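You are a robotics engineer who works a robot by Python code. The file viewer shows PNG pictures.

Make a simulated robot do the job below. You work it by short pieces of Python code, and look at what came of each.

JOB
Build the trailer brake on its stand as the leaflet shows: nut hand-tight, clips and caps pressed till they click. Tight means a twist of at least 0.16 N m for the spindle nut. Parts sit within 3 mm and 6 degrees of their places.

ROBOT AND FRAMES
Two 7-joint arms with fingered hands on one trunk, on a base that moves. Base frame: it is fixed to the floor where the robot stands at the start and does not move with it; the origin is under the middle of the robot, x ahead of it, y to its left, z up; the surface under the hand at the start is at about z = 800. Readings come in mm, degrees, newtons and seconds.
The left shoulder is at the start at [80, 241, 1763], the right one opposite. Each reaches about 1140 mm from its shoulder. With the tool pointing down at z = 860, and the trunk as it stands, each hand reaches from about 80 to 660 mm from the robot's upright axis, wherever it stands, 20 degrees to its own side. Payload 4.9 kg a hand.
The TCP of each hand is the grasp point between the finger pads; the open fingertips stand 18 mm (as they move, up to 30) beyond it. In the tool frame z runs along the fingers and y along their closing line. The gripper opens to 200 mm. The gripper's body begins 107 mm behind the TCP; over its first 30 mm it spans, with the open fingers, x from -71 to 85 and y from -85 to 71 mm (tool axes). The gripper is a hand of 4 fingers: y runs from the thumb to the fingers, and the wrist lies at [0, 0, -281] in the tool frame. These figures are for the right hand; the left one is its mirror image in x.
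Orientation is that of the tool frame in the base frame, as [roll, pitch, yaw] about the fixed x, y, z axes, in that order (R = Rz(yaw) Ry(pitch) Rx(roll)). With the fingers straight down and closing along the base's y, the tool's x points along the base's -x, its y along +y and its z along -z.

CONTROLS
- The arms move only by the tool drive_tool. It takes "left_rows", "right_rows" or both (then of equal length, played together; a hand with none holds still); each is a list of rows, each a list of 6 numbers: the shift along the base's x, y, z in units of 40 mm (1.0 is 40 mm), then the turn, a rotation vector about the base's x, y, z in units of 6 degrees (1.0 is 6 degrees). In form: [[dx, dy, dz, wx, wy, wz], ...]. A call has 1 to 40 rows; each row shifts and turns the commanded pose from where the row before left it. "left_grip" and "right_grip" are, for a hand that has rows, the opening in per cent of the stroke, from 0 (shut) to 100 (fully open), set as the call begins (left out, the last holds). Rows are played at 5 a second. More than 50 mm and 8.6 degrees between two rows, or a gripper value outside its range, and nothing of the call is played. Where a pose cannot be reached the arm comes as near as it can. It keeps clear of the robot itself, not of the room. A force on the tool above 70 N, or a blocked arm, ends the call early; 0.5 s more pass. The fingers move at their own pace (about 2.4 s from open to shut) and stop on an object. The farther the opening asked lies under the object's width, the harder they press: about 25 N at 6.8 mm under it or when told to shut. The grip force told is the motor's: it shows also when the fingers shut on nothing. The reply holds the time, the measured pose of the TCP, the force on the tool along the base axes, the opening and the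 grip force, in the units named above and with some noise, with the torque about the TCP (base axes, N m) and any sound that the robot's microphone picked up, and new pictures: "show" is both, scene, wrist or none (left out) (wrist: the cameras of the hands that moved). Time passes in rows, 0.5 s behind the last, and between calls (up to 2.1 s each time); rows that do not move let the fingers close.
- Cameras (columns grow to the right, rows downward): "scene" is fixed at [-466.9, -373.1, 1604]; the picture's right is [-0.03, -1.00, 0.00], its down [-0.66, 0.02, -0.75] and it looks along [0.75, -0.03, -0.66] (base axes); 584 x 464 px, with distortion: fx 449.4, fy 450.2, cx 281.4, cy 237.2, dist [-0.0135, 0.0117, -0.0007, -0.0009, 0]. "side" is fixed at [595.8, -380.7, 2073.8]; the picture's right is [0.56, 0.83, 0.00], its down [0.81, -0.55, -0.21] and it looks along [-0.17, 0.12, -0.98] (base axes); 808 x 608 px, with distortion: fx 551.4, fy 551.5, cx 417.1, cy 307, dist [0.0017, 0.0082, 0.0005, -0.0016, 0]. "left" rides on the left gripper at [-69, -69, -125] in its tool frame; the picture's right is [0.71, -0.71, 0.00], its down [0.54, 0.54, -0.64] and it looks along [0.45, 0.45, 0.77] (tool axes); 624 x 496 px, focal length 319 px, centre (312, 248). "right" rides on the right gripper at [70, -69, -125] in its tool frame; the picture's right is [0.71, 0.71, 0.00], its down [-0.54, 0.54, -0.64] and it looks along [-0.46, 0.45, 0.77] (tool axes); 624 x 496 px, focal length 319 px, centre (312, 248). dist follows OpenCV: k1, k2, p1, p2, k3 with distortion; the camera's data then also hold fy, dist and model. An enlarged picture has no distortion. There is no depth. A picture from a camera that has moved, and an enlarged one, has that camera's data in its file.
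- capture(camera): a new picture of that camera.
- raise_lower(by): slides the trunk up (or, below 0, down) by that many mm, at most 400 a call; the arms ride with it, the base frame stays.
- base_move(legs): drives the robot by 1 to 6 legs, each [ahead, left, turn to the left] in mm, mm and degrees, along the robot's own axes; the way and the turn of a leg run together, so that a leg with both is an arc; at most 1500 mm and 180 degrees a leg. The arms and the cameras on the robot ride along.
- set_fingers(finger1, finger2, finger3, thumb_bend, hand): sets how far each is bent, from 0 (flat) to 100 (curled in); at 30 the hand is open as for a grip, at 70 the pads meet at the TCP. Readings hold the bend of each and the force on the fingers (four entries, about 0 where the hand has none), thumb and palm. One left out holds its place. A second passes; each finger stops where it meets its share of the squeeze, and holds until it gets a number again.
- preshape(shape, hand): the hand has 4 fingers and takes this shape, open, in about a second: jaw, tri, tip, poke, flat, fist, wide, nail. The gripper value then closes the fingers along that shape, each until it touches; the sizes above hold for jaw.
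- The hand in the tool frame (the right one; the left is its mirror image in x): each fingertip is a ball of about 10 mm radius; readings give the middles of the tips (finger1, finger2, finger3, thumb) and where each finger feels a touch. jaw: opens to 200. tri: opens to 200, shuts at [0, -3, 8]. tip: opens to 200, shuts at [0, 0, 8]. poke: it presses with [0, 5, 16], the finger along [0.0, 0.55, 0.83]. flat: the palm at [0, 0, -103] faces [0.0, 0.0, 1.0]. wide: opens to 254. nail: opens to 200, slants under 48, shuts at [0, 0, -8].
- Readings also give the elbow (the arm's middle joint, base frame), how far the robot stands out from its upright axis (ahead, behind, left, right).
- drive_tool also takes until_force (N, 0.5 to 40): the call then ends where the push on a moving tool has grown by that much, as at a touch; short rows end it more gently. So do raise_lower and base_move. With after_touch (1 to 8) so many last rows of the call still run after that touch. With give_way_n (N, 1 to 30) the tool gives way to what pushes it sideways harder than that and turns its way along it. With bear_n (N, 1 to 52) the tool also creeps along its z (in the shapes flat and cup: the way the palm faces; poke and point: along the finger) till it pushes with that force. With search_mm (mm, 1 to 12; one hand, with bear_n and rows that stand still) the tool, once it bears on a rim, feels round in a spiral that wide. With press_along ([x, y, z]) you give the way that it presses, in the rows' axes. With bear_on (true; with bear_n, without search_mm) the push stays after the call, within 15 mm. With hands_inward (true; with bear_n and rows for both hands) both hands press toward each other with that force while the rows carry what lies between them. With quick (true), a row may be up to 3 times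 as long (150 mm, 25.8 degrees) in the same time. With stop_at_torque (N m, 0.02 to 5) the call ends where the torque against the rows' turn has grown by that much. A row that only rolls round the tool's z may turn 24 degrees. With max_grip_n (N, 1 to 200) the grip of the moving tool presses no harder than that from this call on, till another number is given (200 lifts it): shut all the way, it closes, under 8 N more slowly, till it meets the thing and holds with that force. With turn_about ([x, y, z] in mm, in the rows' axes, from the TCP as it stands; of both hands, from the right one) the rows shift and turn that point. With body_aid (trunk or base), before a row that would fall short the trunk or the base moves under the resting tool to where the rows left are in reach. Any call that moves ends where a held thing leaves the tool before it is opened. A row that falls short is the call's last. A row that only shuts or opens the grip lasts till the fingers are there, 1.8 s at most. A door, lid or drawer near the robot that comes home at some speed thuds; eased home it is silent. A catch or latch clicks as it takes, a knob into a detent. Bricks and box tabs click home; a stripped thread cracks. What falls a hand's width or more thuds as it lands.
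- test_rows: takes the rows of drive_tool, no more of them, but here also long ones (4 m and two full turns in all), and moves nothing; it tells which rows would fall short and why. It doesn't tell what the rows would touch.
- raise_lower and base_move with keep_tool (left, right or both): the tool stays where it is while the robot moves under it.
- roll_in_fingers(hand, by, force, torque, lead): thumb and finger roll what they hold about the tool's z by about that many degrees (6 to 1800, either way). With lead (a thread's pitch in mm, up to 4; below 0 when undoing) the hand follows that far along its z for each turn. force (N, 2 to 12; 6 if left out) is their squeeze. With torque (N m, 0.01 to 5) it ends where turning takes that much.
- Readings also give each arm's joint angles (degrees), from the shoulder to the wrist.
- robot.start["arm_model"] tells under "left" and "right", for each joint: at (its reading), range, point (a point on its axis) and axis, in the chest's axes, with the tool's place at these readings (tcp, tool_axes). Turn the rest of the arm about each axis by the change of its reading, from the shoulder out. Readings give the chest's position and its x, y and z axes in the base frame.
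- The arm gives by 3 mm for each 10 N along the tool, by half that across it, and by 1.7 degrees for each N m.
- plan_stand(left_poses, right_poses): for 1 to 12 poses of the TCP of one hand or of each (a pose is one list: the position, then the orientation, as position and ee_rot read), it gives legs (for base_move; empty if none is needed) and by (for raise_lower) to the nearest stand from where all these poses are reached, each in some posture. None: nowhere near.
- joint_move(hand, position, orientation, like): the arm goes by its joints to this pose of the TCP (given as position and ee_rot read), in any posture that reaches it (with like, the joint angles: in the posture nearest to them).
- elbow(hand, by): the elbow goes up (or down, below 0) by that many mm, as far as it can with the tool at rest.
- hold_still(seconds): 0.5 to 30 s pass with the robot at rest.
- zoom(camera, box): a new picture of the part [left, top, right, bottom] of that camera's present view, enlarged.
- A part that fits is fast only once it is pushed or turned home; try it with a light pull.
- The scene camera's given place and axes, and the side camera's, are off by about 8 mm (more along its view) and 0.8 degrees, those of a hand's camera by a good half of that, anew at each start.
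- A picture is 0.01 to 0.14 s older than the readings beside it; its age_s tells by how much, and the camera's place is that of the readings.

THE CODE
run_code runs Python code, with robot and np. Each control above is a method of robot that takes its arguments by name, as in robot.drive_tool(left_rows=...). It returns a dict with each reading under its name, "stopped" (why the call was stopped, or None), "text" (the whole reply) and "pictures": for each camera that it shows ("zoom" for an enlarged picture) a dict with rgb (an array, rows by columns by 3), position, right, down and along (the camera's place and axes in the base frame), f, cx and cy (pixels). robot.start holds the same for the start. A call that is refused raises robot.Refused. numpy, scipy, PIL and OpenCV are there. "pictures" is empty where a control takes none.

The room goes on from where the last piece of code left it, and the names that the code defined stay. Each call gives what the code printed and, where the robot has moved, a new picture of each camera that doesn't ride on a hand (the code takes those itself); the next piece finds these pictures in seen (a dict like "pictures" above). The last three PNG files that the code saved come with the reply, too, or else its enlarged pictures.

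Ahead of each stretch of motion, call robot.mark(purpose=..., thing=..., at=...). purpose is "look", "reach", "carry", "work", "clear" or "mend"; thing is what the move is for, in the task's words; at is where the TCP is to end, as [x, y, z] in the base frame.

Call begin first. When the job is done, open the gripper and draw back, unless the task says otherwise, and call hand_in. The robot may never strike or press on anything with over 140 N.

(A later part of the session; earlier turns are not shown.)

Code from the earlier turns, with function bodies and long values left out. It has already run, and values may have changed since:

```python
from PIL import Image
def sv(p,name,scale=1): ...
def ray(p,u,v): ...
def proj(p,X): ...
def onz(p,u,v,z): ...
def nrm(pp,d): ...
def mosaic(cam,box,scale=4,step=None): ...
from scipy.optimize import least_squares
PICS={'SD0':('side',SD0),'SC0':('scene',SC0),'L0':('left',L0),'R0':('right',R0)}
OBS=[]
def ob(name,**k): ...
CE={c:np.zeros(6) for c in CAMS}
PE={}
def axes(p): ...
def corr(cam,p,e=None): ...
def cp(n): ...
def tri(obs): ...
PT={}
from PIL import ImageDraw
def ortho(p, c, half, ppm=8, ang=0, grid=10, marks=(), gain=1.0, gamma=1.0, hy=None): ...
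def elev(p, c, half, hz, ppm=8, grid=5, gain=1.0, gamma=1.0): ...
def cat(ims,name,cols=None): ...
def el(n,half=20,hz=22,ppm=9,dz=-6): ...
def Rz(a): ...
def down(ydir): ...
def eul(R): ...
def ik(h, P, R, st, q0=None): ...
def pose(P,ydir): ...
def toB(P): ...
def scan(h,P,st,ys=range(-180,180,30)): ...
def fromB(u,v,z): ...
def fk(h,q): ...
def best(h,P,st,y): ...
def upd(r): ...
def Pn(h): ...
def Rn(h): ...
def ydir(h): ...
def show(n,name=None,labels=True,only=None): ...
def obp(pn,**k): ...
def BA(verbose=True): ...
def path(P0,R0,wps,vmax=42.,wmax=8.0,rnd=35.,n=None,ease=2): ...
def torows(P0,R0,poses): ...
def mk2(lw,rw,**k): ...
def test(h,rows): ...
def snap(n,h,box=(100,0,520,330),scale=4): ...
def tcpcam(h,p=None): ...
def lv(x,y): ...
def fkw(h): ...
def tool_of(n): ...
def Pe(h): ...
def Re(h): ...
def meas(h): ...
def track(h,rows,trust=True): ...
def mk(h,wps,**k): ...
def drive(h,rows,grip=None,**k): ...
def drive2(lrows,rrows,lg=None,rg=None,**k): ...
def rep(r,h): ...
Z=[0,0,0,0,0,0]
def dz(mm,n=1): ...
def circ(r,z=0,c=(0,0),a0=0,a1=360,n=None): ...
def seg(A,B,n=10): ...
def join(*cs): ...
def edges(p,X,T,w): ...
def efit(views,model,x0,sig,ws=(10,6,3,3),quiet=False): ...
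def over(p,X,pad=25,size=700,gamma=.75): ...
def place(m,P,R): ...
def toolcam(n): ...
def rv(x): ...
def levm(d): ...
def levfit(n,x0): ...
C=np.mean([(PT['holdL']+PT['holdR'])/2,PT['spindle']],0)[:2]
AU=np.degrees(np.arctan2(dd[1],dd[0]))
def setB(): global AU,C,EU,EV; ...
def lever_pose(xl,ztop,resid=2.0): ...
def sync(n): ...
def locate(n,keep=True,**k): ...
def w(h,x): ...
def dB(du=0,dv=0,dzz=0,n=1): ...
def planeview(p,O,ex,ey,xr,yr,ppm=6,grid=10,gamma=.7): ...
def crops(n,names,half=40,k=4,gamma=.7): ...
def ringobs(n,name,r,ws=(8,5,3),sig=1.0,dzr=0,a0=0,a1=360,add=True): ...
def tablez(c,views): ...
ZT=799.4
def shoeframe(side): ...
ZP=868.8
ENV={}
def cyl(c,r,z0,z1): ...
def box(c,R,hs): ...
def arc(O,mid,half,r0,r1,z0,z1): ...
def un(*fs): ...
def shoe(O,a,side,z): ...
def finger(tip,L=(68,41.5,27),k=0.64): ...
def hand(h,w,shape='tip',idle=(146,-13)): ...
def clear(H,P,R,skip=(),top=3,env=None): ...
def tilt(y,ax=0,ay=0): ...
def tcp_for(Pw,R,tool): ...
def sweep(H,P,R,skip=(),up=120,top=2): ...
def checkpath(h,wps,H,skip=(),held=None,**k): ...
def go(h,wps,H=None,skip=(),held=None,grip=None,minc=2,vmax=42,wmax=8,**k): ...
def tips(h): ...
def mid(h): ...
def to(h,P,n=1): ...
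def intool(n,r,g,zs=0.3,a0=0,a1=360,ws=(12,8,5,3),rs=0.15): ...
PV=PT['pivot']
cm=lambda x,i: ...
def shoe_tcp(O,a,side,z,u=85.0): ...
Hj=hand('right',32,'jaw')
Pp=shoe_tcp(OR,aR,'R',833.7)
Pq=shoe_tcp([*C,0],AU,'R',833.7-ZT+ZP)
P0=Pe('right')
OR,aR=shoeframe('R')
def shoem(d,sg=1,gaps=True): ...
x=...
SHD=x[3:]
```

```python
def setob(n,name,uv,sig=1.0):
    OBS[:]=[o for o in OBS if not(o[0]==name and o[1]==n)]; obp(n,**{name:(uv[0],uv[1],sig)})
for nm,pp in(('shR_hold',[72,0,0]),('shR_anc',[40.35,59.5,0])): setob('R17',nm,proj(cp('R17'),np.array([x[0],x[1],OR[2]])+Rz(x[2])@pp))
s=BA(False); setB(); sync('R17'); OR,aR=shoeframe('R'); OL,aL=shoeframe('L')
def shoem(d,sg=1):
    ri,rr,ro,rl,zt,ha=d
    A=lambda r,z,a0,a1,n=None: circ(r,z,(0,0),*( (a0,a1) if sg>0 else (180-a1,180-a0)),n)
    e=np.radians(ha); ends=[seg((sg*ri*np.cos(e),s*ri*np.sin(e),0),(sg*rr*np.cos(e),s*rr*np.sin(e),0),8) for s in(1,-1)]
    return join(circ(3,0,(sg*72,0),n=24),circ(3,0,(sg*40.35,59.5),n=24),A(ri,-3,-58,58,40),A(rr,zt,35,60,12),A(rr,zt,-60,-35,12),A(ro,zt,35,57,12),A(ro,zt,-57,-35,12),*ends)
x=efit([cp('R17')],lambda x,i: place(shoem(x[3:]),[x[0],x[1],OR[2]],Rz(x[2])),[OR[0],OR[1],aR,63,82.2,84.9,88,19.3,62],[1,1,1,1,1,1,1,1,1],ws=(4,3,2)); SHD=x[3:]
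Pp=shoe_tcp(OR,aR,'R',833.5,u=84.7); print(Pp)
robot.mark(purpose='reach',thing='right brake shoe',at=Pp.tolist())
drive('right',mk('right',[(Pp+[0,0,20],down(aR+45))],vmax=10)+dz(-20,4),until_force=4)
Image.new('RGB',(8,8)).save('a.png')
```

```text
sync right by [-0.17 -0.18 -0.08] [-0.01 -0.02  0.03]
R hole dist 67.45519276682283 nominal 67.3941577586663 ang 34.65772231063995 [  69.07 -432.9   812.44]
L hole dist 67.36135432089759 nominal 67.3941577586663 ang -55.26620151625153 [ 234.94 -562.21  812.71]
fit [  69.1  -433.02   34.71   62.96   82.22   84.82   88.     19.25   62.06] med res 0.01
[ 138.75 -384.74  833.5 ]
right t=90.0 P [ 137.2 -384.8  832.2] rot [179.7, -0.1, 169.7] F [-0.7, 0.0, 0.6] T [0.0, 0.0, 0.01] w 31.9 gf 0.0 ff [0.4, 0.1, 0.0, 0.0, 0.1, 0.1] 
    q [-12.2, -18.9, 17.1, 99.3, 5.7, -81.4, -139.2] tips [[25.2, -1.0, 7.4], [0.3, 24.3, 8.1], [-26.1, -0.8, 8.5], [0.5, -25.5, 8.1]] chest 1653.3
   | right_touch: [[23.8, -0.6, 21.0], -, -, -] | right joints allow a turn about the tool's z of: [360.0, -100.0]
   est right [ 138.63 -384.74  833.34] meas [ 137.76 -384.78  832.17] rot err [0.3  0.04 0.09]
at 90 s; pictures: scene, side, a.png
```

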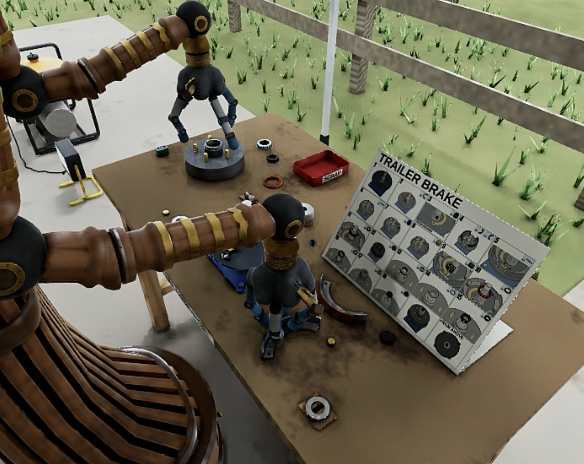

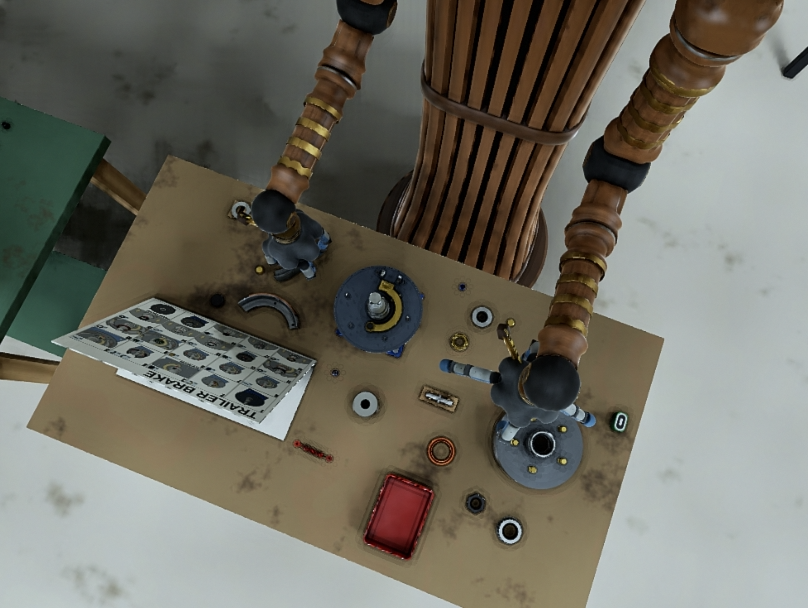

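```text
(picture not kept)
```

```python
drive('right',dz(0.6)+[Z]*3,grip=0,max_grip_n=22)
robot.mark(purpose='carry',thing='right brake shoe',at=(Pe('right')+[0,0,25]).tolist())
drive('right',dz(5,1)+dz(20,2))
snap('R18','right',box=(60,60,560,340),scale=3)
def shoefit(n,x0,R0,sg=1,ws=(14,9,5,3,2),size=1100):
    q=toolcam(n); m=lambda x,i: place(shoem(SHD,sg),x[:3]-rv(x[3:])@R0@[sg*85,0,0],rv(x[3:])@R0)
    x=efit([q],m,x0,[4]*6,ws=ws); return x,over(q,m(x,0)[0],size=size)
R0s=down(45).T
xs,I=shoefit('R18',[0,0,21.5,0,0,0],R0s); print('rot in shoe axes',R0s.T@xs[3:]); I.save('a.png')
```

```text
right t=91.8 P [ 138.4 -386.3  832.5] rot [179.8, -0.1, 169.7] F [0.0, 0.1, 0.4] T [0.01, -0.04, -0.01] w 10.8 gf 15.8 ff [14.9, 14.0, 14.9, 0.0, 14.9, 0.0] 
    q [-12.2, -18.9, 17.1, 99.3, 5.7, -81.4, -139.1] tips [[10.2, -1.9, 6.7], [-0.9, 11.7, 6.7], [-13.5, 0.7, 7.5], [-0.5, -13.6, 6.4]] chest 1653.3
   | left_mean force: [-0.08, 0.1, 0.01] | right_mean force: [-0.38, -0.1, -0.07] | right_touch: [[5.9, 0.3, 7.5], [0.5, 7.0, 7.1], [-7.0, -1.4, 7.8], [-3.2, -8.9, 6.8]] | right joints allow a turn about the tool's z of: [360.0, -100.0]
   est right [ 138.68 -384.89  833.82] meas [ 138.99 -385.92  832.95] rot err [ 0.24  0.01 -0.02]
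right t=92.9 P [ 138.9 -387.1  858.2] rot [179.8, 0.0, 169.7] F [0.0, 0.3, -2.5] T [0.0, -0.03, -0.01] w 10.5 gf 21.8 ff [21.5, 20.4, 21.7, 0.0, 22.0, 0.1] 
    q [-12.2, -19.7, 17.2, 103.5, 5.9, -84.7, -138.8] tips [[11.3, -1.9, 6.6], [-0.8, 11.9, 6.5], [-11.4, 1.4, 6.8], [-0.5, -13.6, 6.4]] chest 1653.3
   | right_touch: [[6.5, 1.8, 6.6], [0.7, 7.6, 7.9], [-6.7, -0.7, 7.5], [-2.2, -7.6, 6.1]] | right joints allow a turn about the tool's z of: [130.0, -100.0]
   est right [ 138.78 -385.12  858.69] meas [ 139.39 -386.48  857.95] rot err [ 0.22 -0.07  0.01]
R18 cam in tool [  68.78  -67.97 -124.34]
fit [-0.97  1.88 20.34 -2.83 -0.38 -2.22] med res 0.27
rot in shoe axes [ 1.73 -2.27  2.22]
at 93 s; pictures: scene, side, a.png
```

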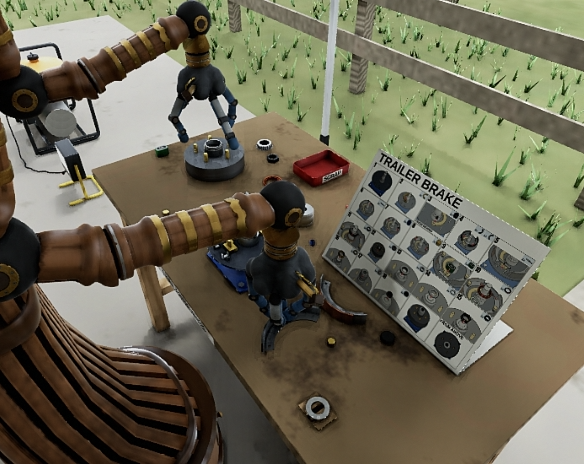

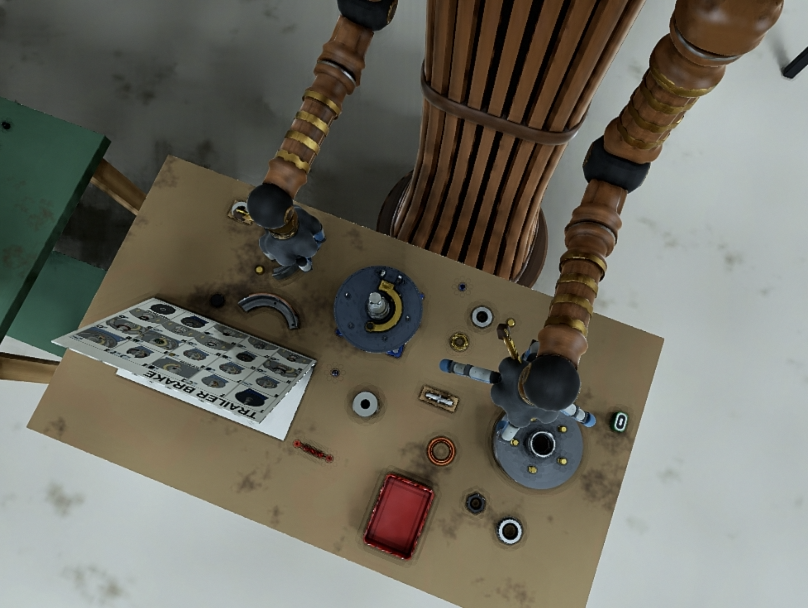

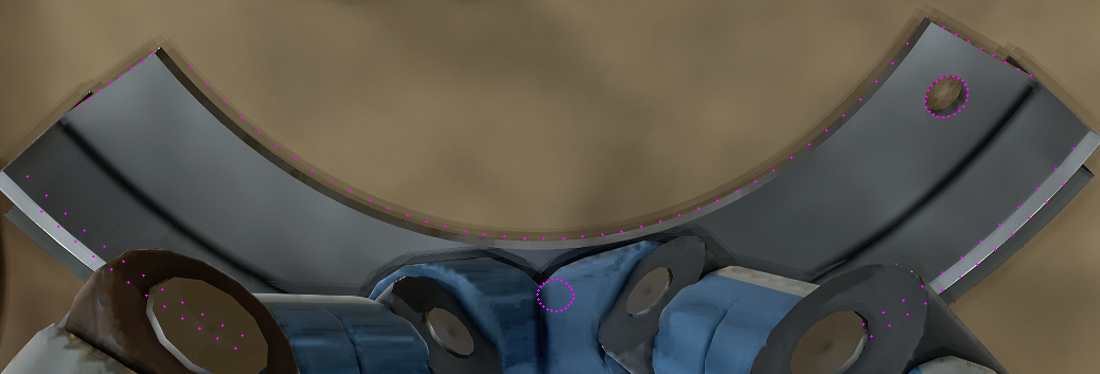

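```python
def shoem2(sg=1,rims=((50,61),(-61,-50)),hold=False,web=((-58,-16),(16,58)),webz=(0,-3),anchor=True,ends=(1,-1)):
    ri,rr,ro,rl,zt,ha=SHD
    A=lambda r,z,a0,a1,n=None: circ(r,z,(0,0),*( (a0,a1) if sg>0 else (180-a1,180-a0)),n)
    e=np.radians(ha); cs=[seg((sg*ri*np.cos(e),s*ri*np.sin(e),0),(sg*(rr-3)*np.cos(e),s*(rr-3)*np.sin(e),0),10) for s in ends]
    cs+=[seg((sg*rr*np.cos(e),s*rr*np.sin(e),5),(sg*rr*np.cos(e),s*rr*np.sin(e),zt),8) for s in ends]
    if anchor: cs.append(circ(3,0,(sg*40.35,59.5),n=30))
    if hold: cs.append(circ(3,0,(sg*72,0),n=30))
    cs+=[A(ri,z,a,b,16) for a,b in web for z in webz]+[A(r,zt,a,b,10) for a,b in rims for r in(rr,ro)]
    return join(*cs)
def shoefit(n,x0,R0,M,sg=1,ws=(8,5,3,2,2),size=1200):
    q=toolcam(n); m=lambda x,i: place(M,x[:3]-rv(x[3:])@R0@[sg*85,0,0],rv(x[3:])@R0)
    x=efit([q],m,x0,[4]*6,ws=ws); print(' rot in shoe axes',R0.T@x[3:]); return x,over(q,m(x,0)[0],size=size)
def pnp(n,pts,uv,x0,R0,sg=1):
    q=toolcam(n); pts=np.array(pts,float)
    s=least_squares(lambda x:(proj(q,(pts-[sg*85,0,0])@(rv(x[3:])@R0).T+x[:3])-np.array(uv)).ravel(),x0); print('pnp',s.x,abs(s.fun).max()); return s.x
MR=shoem2(1)
uv=proj(toolcam('R18'),place(shoem(SHD,1),xs[:3]-rv(xs[3:])@R0s@[85,0,0],rv(xs[3:])@R0s)[0]); lo=np.floor(uv.min(0)-25); k=1100/max(np.ceil(uv.max(0)+25)-lo)
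e=np.radians(62); pts=[[63*np.cos(e),-63*np.sin(e),0],[63*np.cos(e),63*np.sin(e),0],[40.35,59.5,0],[82.2*np.cos(e),-82.2*np.sin(e),19.25],[82.2*np.cos(e),82.2*np.sin(e),19.25]]
x0=pnp('R18',pts,np.array([(155,53),(931,23),(947,97),(3,171),(1091,131)])/k+lo-.5,xs,R0s)
xs,I=shoefit('R18',x0,R0s,MR,ws=(4,3,2,2)); I.save('a.png')
Rs=rv(xs[3:])@R0s; hh=xs[:3]+Rs@[-13,0,0]; print('hold hole in tool',hh,'tip distances',np.linalg.norm(tips('right')[:,:2]-hh[:2],axis=1))
```

```text
pnp [-1.07  1.73 19.44 -1.39 -0.71 -2.24] 1.2342724452050788
fit [-1.03  1.75 19.74 -0.89 -0.99 -2.11] med res 0.01
 rot in shoe axes [-0.07 -1.33  2.11]
hold hole in tool [ 7.82 -7.77 20.04] tip distances [ 6.83 21.48 21.29 10.15]
at 93 s; pictures: a.png
```

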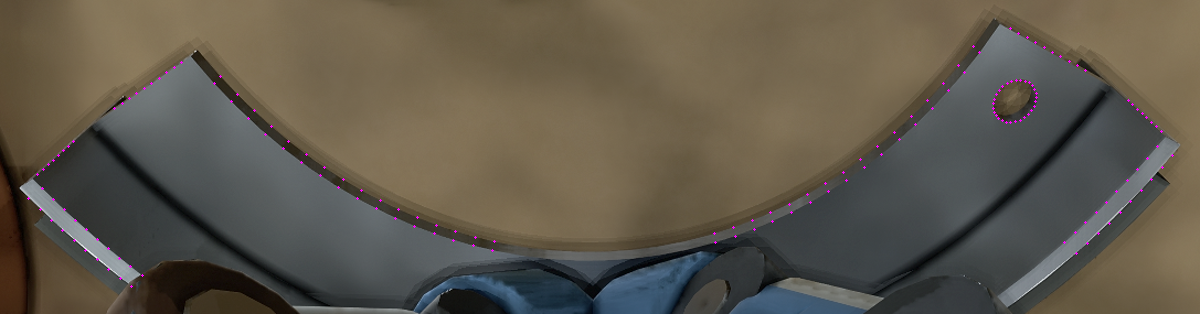

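```python
def shoe_grasp(O,a,side,z,off,u=84.7):
    ang=a+off if side=='R' else a+180-off
    return np.array([O[0]+u*np.cos(np.radians(ang)),O[1]+u*np.sin(np.radians(ang)),z]),ang
for off in (12,15,18,21,24):
    P,ang=shoe_grasp(C,AU,'R',833.5-ZT+ZP,off)
    print(off,[clear(hand('right',wd,'jaw'),P,down(ang+45),top=2) for wd in(4,14,26)])
Image.new('RGB',(8,8)).save('a.png')
```

```text
12 [[(-11.3, 'holdR', 'th'), (11.8, 'plate', 'f2')], [(-11.7, 'holdR', 'th'), (11.0, 'plate', 'f2')], [(-10.4, 'holdR', 'th'), (11.0, 'plate', '-x')]]
15 [[(-8.0, 'holdR', 'th'), (11.8, 'plate', 'f2')], [(-9.5, 'holdR', 'th'), (11.0, 'plate', 'f2')], [(-9.5, 'holdR', 'th'), (11.0, 'plate', '-x')]]
18 [[(-6.3, 'holdR', 'th'), (11.8, 'plate', 'f2')], [(-7.4, 'holdR', 'th'), (11.0, 'plate', 'f2')], [(-7.9, 'holdR', 'th'), (9.5, 'ancR', '+x')]]
21 [[(-3.1, 'holdR', 'th'), (11.8, 'plate', 'f2')], [(-5.8, 'holdR', 'th'), (10.4, 'ancR', '+x')], [(-6.3, 'holdR', 'th'), (7.1, 'ancR', '+x')]]
24 [[(-0.9, 'holdR', 'th'), (11.1, 'ancR', '+x')], [(-3.2, 'holdR', 'th'), (8.2, 'ancR', '+x')], [(-4.6, 'holdR', 'th'), (4.9, 'ancR', '+x')]]
at 93 s; pictures: a.png
```

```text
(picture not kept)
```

```python
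robot.mark(purpose='mend',thing='right brake shoe',at=(Pe('right')+[0,0,-25]).tolist())
drive('right',dz(-21,2)+dz(-7,4),until_force=4)
Rw=Re('right')@Rs; a_=np.degrees(np.arctan2(Rw[1,0],Rw[0,0])); O_=w('right',xs[:3])-Rz(a_)@[85,0,0]; print(O_,a_)
drive('right',[Z],grip=15,max_grip_n=200)
wp=[]
for off in (6,12,18,24):
    P,ang=shoe_grasp(O_,a_,'R',834.2,off); wp.append((P,down(ang+45)))
drive('right',dz(1.5)+torows(Pe('right')+[0,0,1.5],Re('right'),path(Pe('right')+[0,0,1.5],Re('right'),wp,vmax=12,wmax=7,ease=1)),until_force=5)
snap('R19','right',box=(0,30,624,340),scale=2.5); sv(PICS['R19'][1],'a.png')
```

```text
right t=95.3 P [ 138.6 -385.3  831.4] rot [-179.8, 0.0, 169.8] F [0.3, -0.4, -0.4] T [0.0, 0.02, 0.0] w 10.4 gf 21.9 ff [25.0, 21.5, 24.7, 0.1, 22.9, 0.0] 
    q [-12.5, -19.1, 17.0, 99.3, 5.4, -80.9, -138.7] tips [[10.8, -2.1, 6.9], [-0.8, 11.9, 6.5], [-12.9, 0.5, 6.5], [-0.5, -13.6, 6.4]] chest 1653.3
STOPPED stopped in row 6 (right hand): the force on the tool changed by as much as was asked; the commanded pose now lies on the row's line, as far along as the tool got
   | right_touch: [[6.9, 0.8, 7.7], [2.1, 7.6, 7.4], [-7.3, -2.2, 7.4], [-2.7, -7.8, 6.6]] | right joints allow a turn about the tool's z of: [360.0, -100.0] | stopped in row 6 (right hand): the force on the tool changed by as much as was asked; the commanded pose now lies on the row's line, as far along as the tool got
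   est right [ 139.21 -385.28  831.44] meas [ 139.21 -385.28  831.44] rot err [-0.16  0.08  0.07]
[  72.45 -434.63  811.7 ] 36.77367181189449
right t=96.8 P [ 138.9 -385.   832.1] rot [-179.7, 0.0, 169.8] F [-0.9, 1.2, 0.2] T [-0.01, 0.0, -0.01] w 33.9 gf 13.4 ff [0.1, 0.0, 0.0, 0.0, 0.1, 0.1] 
    q [-12.5, -19.1, 17.1, 99.2, 5.5, -80.8, -138.8] tips [[22.3, 0.3, 5.9], [0.4, 22.3, 6.3], [-22.8, 0.0, 6.0], [0.4, -23.9, 6.9]] chest 1653.3
   | left_mean force: [-0.11, 0.1, 0.02] | right_mean force: [0.35, 0.34, 0.92] | right joints allow a turn about the tool's z of: [360.0, -100.0]
   est right [ 139.13 -385.27  831.66] meas [ 139.02 -385.27  831.95] rot err [-0.24  0.03  0.04]
right t=98.8 P [ 112.6 -361.2  833.2] rot [179.9, -0.2, -164.1] F [-0.5, -0.9, 0.1] T [0.0, 0.0, 0.0] w 31.1 gf 0.0 ff [0.0, 0.0, 0.1, 0.1, 0.0, 0.0] 
    q [-19.3, -24.3, 20.6, 102.4, 8.3, -79.6, -161.6] tips [[25.0, -1.3, 8.0], [0.1, 25.4, 7.4], [-24.6, 0.3, 7.9], [0.1, -25.5, 8.4]] chest 1653.3
   | right joints allow a turn about the tool's z of: [120.0, -80.0]
   est right [ 113.62 -360.78  834.01] meas [ 113.28 -360.91  833.67] rot err [0.03 0.23 0.12]
R19 cam in tool [  67.8   -69.08 -125.98]
at 99 s; pictures: scene, side, a.png
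```

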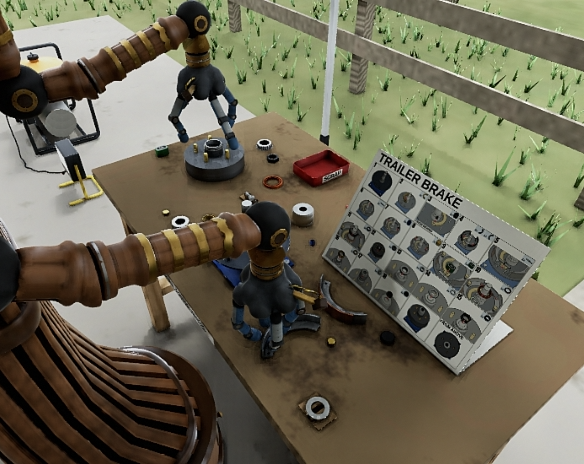

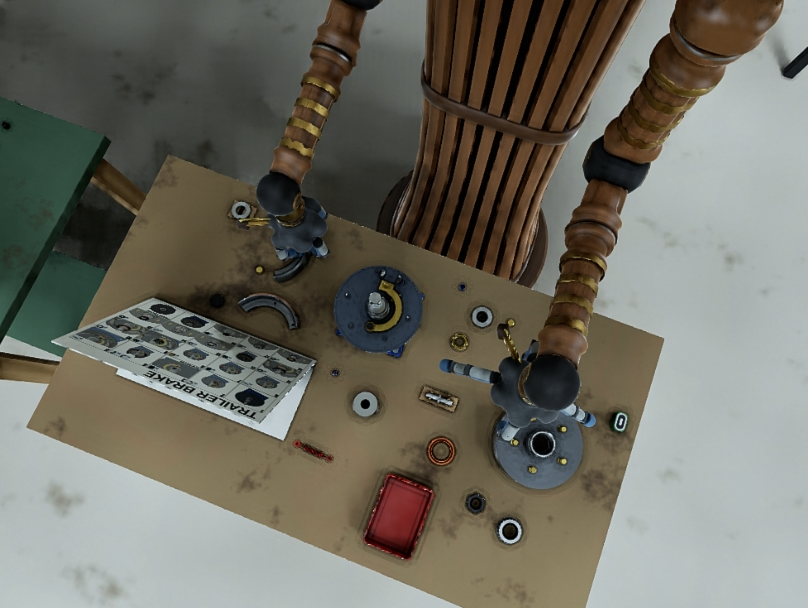

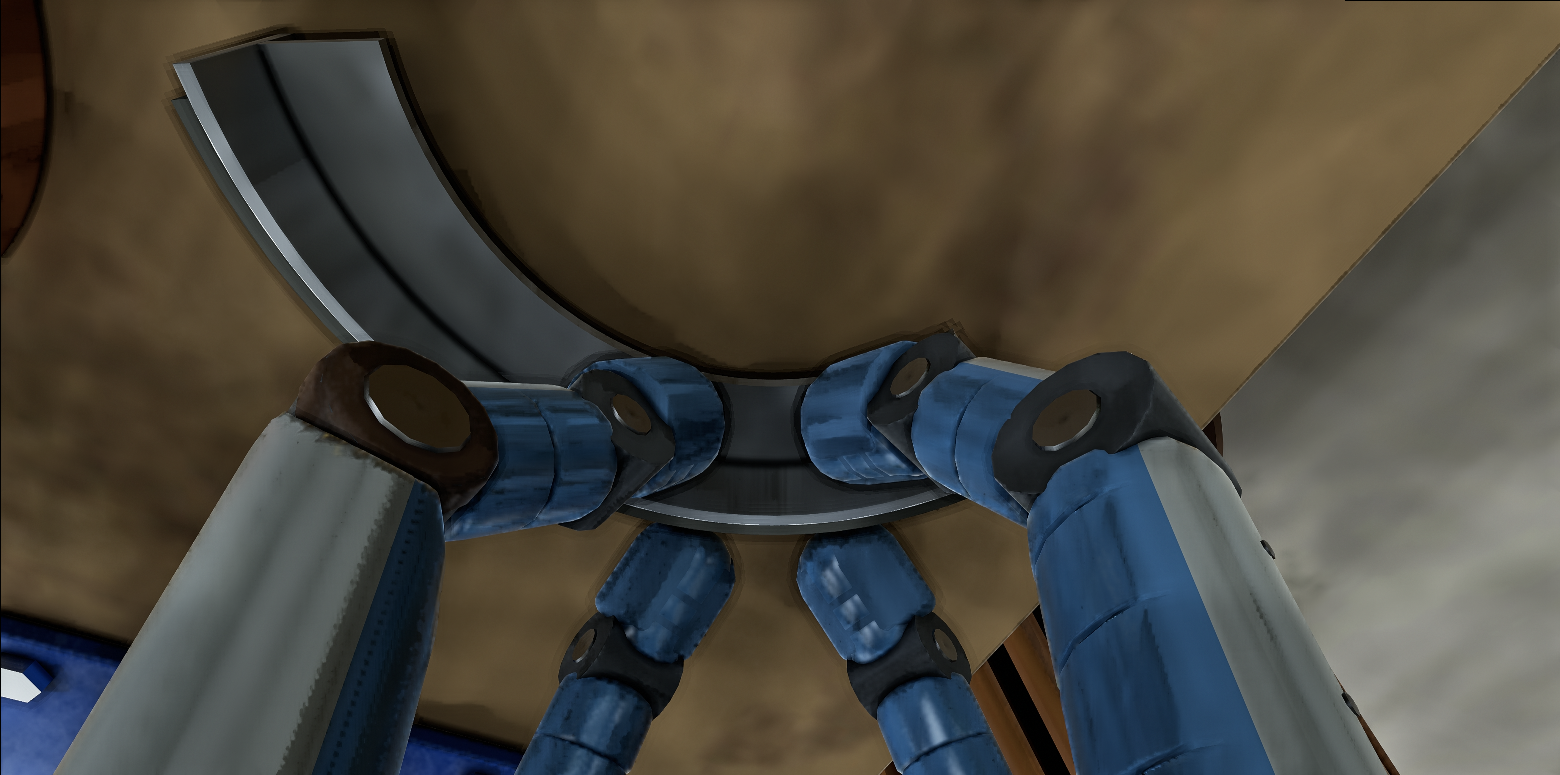

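```python
drive('right',dz(-0.6)+[Z]*4,grip=0,max_grip_n=25)
robot.mark(purpose='carry',thing='right brake shoe',at=(Pe('right')+[0,0,45]).tolist())
drive('right',dz(5,1)+dz(40,3))
snap('R20','right',box=(0,10,624,340),scale=2.5)
R0s=down(45+24).T
def shoefit(n,x0,R0,M,G,ws=(8,5,3,2,2),size=1200,sig=[4]*6):
    q=toolcam(n); m=lambda x,i: place(M,x[:3]-rv(x[3:])@R0@G,rv(x[3:])@R0)
    x=efit([q],m,x0,sig,ws=ws); print(' rot in shoe axes',R0.T@x[3:]); return x,over(q,m(x,0)[0],size=size)
G=Rz(24)@[85,0,0]
MR=shoem2(1,rims=((-61,-16),),web=((-60,-2),),webz=(0,-3),anchor=False,ends=(-1,))
q=toolcam('R20'); I=Image.fromarray(q['rgb']); d=ImageDraw.Draw(I)
for u,v in proj(q,place(MR,np.array([-1,1.7,20.5])-R0s@G,R0s)[0]): d.ellipse([u-1,v-1,u+1,v+1],fill=(255,0,255))
I.save('a.png')
```

```text
right t=100.8 P [ 112.9 -361.2  832.7] rot [179.9, -0.2, -164.2] F [0.3, -0.2, -0.5] T [-0.01, 0.03, 0.0] w 9.8 gf 17.7 ff [16.5, 16.3, 15.4, 0.0, 17.7, 0.0] 
    q [-19.2, -24.3, 20.5, 102.2, 8.2, -79.6, -161.5] tips [[9.6, -1.8, 6.1], [-0.5, 13.8, 8.0], [-12.6, 2.2, 7.4], [-0.1, -14.0, 7.6]] chest 1653.3
   | left_mean force: [0.13, -0.09, 0.03] | right_mean force: [-0.36, 0.14, 0.23] | right_touch: [[6.4, 1.0, 5.2], [1.6, 8.0, 8.4], [-6.5, -1.7, 7.3], [-2.2, -7.7, 6.7]] | right joints allow a turn about the tool's z of: [120.0, -80.0]
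   est right [ 113.47 -360.64  833.27] meas [ 113.07 -360.29  832.9 ] rot err [0.02 0.23 0.01]
right t=102.1 P [ 113.3 -360.8  877.6] rot [179.9, -0.2, -164.2] F [-0.3, 0.6, -1.4] T [0.07, -0.01, 0.0] w 10.0 gf 24.5 ff [24.0, 23.5, 22.7, 0.0, 24.8, 0.1] 
    q [-19.3, -25.7, 21.1, 109.5, 8.8, -85.5, -161.0] tips [[9.6, -1.8, 6.1], [-0.9, 12.8, 7.0], [-12.5, 0.7, 6.0], [-0.1, -14.0, 7.6]] chest 1653.3
   | right_touch: [[5.8, 1.1, 6.2], [0.5, 7.3, 7.3], [-6.6, -0.9, 6.7], [-2.0, -8.3, 6.8]] | right joints allow a turn about the tool's z of: [120.0, -80.0]
   est right [ 113.37 -360.53  878.27] meas [ 113.07 -360.19  878.26] rot err [0.05 0.26 0.06]
R20 cam in tool [  69.15  -68.15 -126.38]
at 102 s; pictures: scene, side, a.png
```

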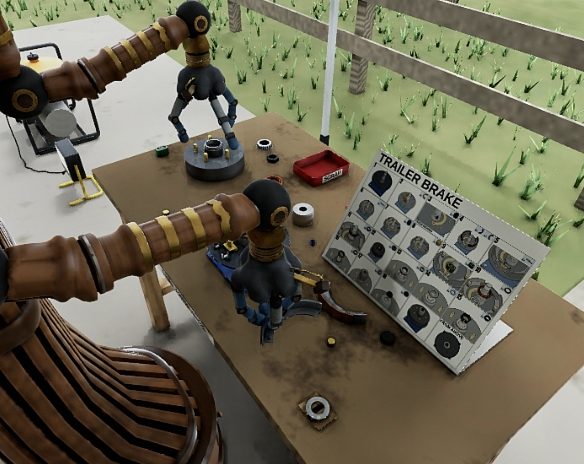

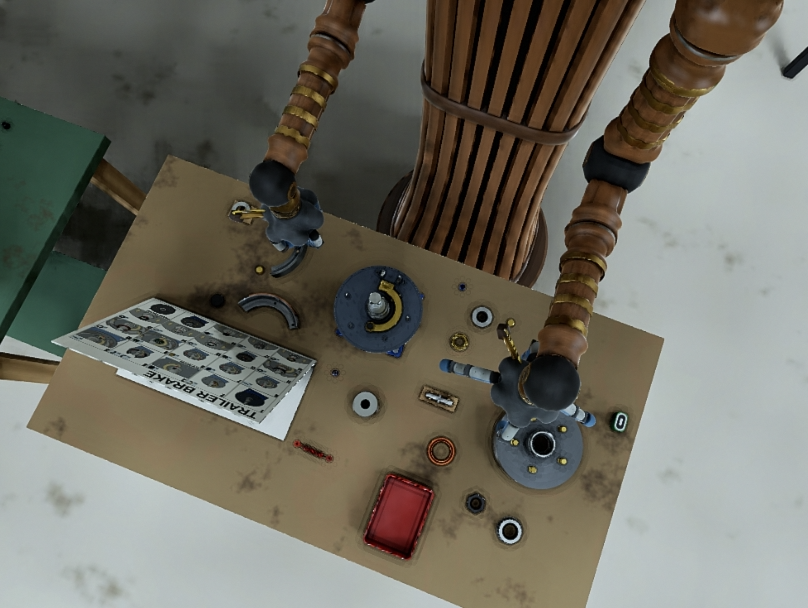

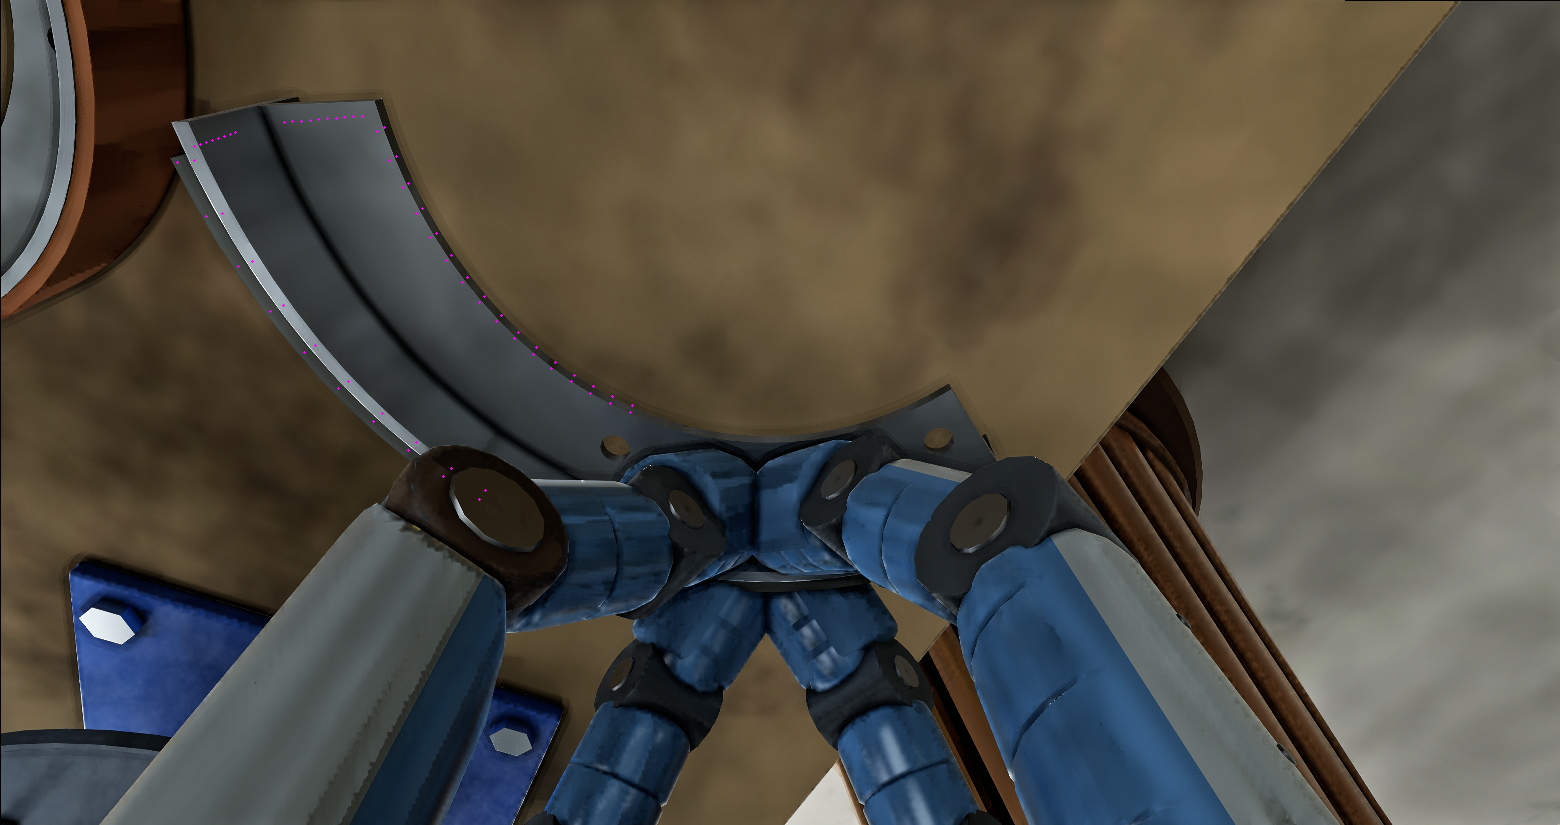

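```python
def pnp(n,pts,uv,x0,R0,G):
    q=toolcam(n); pts=np.array(pts,float)
    s=least_squares(lambda x:(proj(q,(pts-G)@(rv(x[3:])@R0).T+x[:3])-np.array(uv)).ravel(),x0); print('pnp',s.x,abs(s.fun).max()); return s.x
x0=pnp('R20',[pts[0],pts[1],pts[2],[72,0,0],pts[3]],[(376,101),(950,389),(938,438),(614,446),(187,121)],np.array([-1,1.7,20.5,0,0,0]),R0s,G)
MR=join(shoem2(1,rims=((-61,-22),),web=((-60,10),(40,60)),webz=(0,),anchor=True,hold=True,ends=(-1,)),seg(pts[1],np.array(pts[1])*1.2,6))
xs,I=shoefit('R20',x0,R0s,MR,G,ws=(3,2,2)); 
def shoe_target(xs,R0,G,sg,dzz,Rw=None):
    Rs=rv(xs[3:])@R0; Rw=Rz(AU) if Rw is None else Rw; R=Rw@Rs.T; side='R' if sg>0 else 'L'
    m=xs[:3]+Rs@(np.array([sg*(72+40.35)/2,59.5/2,0])-G); t=(PT['hold'+side]+PT['anc'+side])/2
    return np.array([t[0],t[1],ZP+13+dzz])-R@m,R
def shoe_held(xs,R0,G,sg):
    Rs=rv(xs[3:])@R0; out=[]
    for a in np.radians(np.arange(-62,63,6.2)):
        for r,z in((85,-10),(85,3),(85,16),(66,-1),(75,-1)): out.append([*(xs[:3]+Rs@(np.array([sg*r*np.cos(a),r*np.sin(a),z])-G)),3])
    return np.array(out)
ENV.pop('shoeR',None)
Pg,Rg=shoe_target(xs,R0s,G,1,42); print(Pg,eul(Rg))
robot.mark(purpose='carry',thing='right brake shoe',at=Pg.tolist())
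R_=Re('right')
go('right',[(fromB(200,-50,945),Rz(-55)@R_),(fromB(160,10,955),Rz(-145)@R_),(Pg+[0,0,8],Rg),(Pg,None)],hand('right',4,'jaw'),held=shoe_held(xs,R0s,G,1),vmax=30,wmax=8,minc=6)
snap('R21','right',box=(0,0,624,400),scale=2.5); xs,I2=shoefit('R21',xs,R0s,MR,G,ws=(8,5,3,2,2)); I.save('b.png'); show('R21','a.png')
```

```text
pnp [-3.68 -0.46 20.66 -1.9  -0.12  2.03] 1.907570352563198
fit [-3.45 -0.53 19.57 -2.78  0.08  1.71] med res 0.06
 rot in shoe axes [ 2.62 -0.92 -1.71]
[ 311.44 -385.25  943.31] [-177.22    0.04   15.59]
path 25 rows [(11.6, 'holdR', 'held', 24), (19.6, 'ancR', 'held', 24), (30.5, 'forks', 'held', 24), (33.1, 'tang', 'held', 24)]
right t=107.6 P [ 310.7 -385.5  942.6] rot [-177.0, 0.1, 16.0] F [0.5, -0.3, -2.2] T [-0.07, -0.02, 0.05] w 9.5 gf 24.9 ff [28.7, 26.2, 29.3, 0.0, 30.4, 0.1] 
    q [4.1, -5.3, -12.0, 103.7, 0.2, -101.1, 27.5] tips [[9.3, -0.4, 5.8], [-2.1, 12.7, 7.1], [-12.5, 0.7, 6.0], [-0.1, -14.0, 7.6]] chest 1653.3
   | right_touch: [[6.4, 1.6, 6.2], [1.0, 6.5, 6.7], [-7.3, -2.1, 7.1], [-3.3, -8.0, 7.2]] | right joints allow a turn about the tool's z of: [140.0, -200.0]
   est right [ 311.44 -385.42  943.2 ] meas [ 311.44 -385.46  943.18] rot err [0.13 0.07 0.37]
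R21 cam in tool [  70.67  -69.28 -126.07]
fit [-3.42 -0.63 20.82  0.98  1.    3.89] med res 0.25
 rot in shoe axes [-0.56  1.29 -3.89]
at 108 s; pictures: scene, side, b.png, a.png
```

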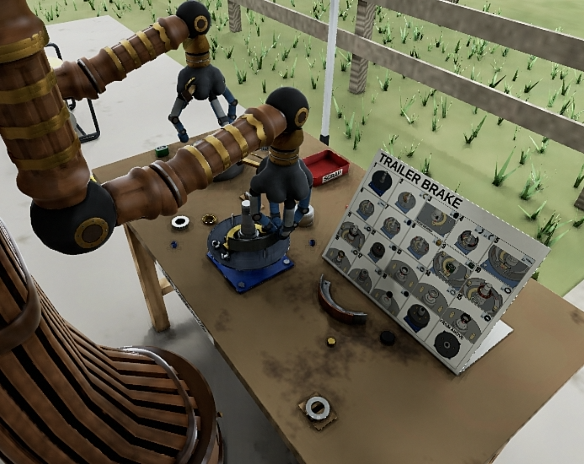

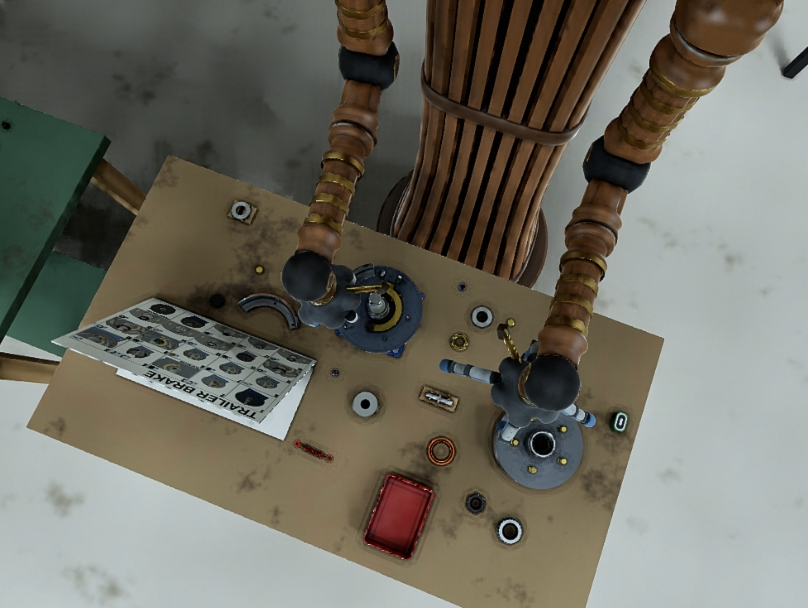

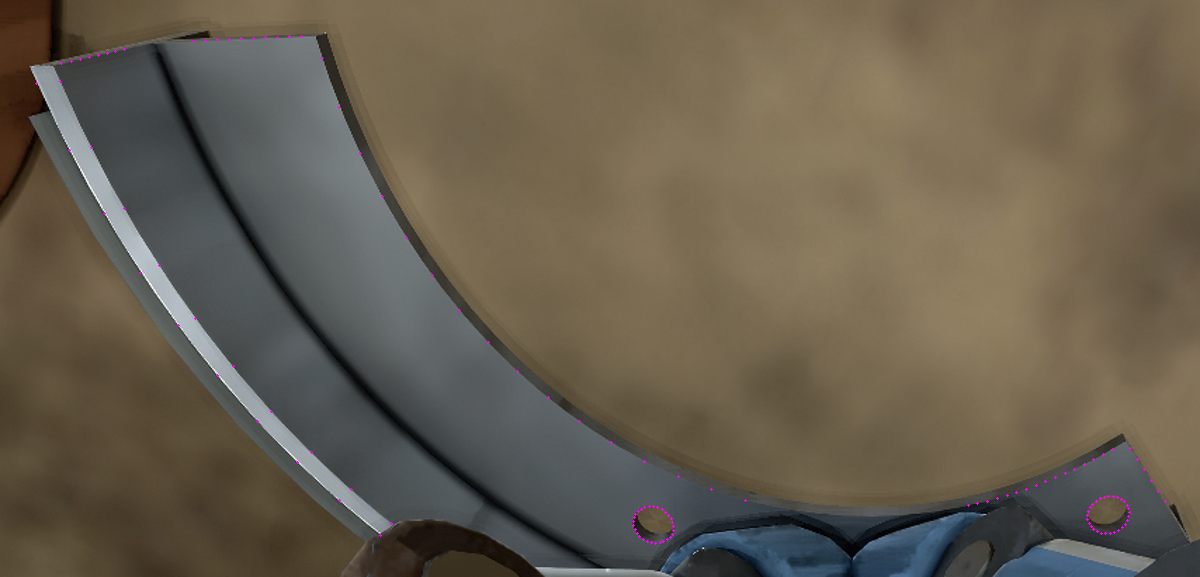

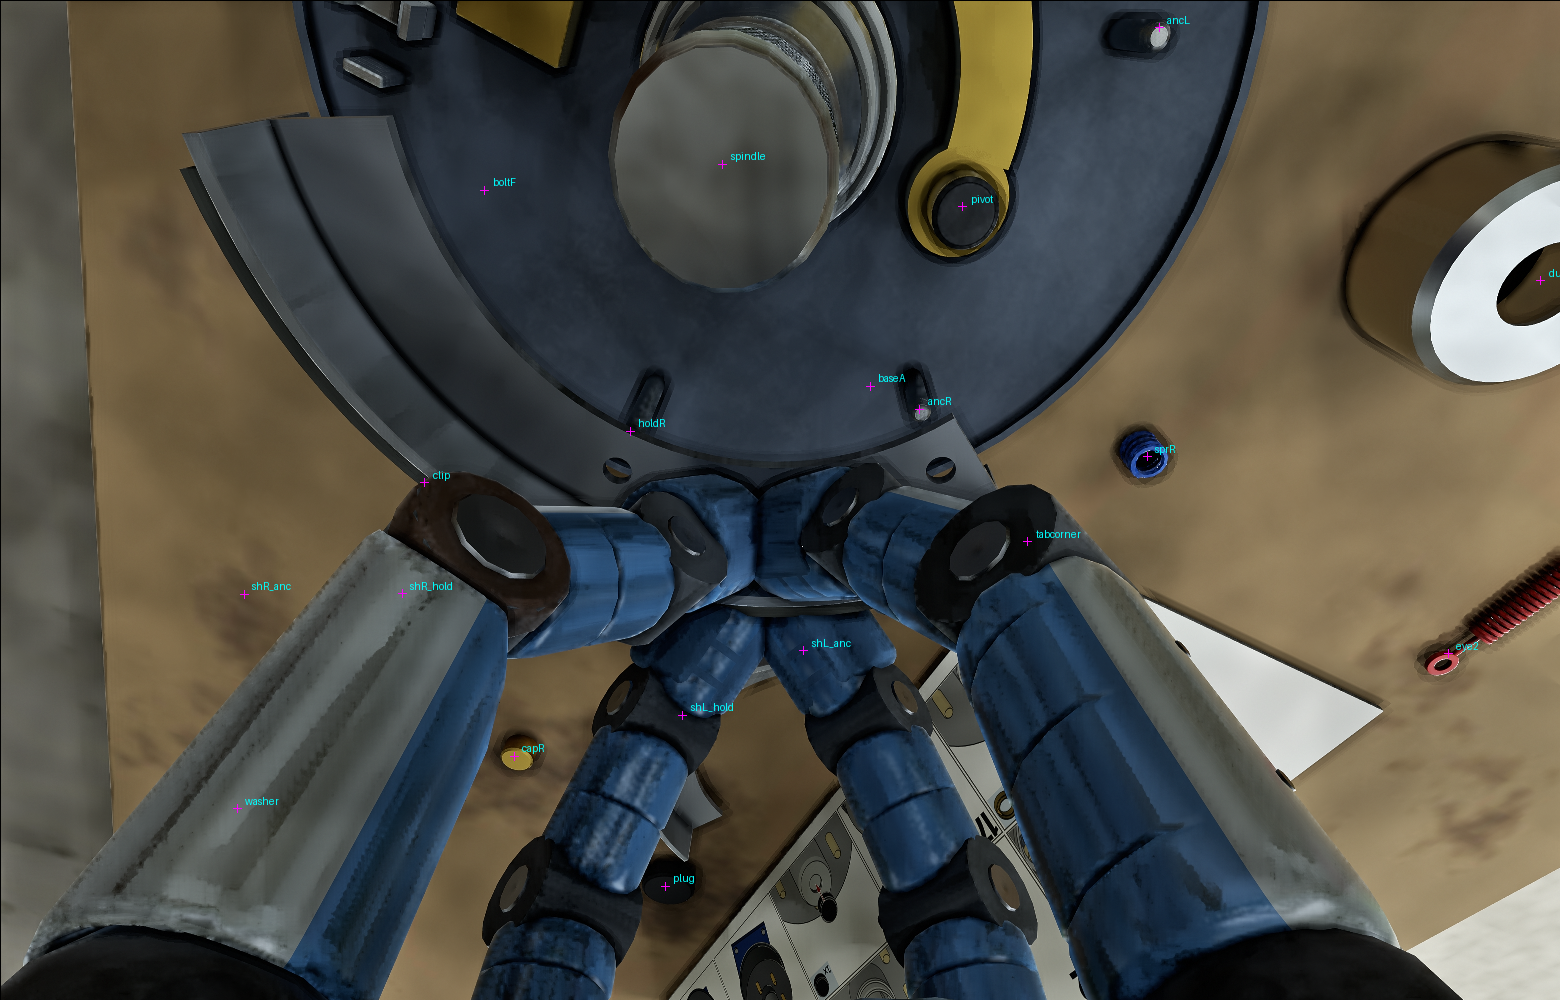

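```python
x0=pnp('R21',[pts[0],pts[1],pts[2],[72,0,0],pts[3]],[(392,117),(954,419),(941,470),(617,470),(195,134)],xs,R0s,G)
xs,I=shoefit('R21',x0,R0s,MR,G,ws=(3,2,2)); 
I3=ringobs('R21','spindle',11.2,add=False); I4=ringobs('R21','ancL',1.6,add=False,ws=(4,3,2)); I5=ringobs('R21','ancR',1.6,add=False,ws=(4,3,2))
cat([I,I3,I4,I5],'a.png',1)
```

```text
pnp [-4.01  0.19 21.39 -0.28 -0.73  4.11] 5.419918460640702
fit [-3.45 -0.47 19.52 -3.13 -0.2   2.99] med res 0.04
 rot in shoe axes [ 2.85 -1.31 -2.99]
R21 spindle d [-0.05 -0.45] r 11.70 [724.56 168.9 ]
R21 ancL d [-0.14 -1.11] r 1.62 [1160.07   34.82]
R21 ancR d [ 0.01 -1.21] r 1.69 [922.01 413.62]
at 108 s; pictures: a.png
```

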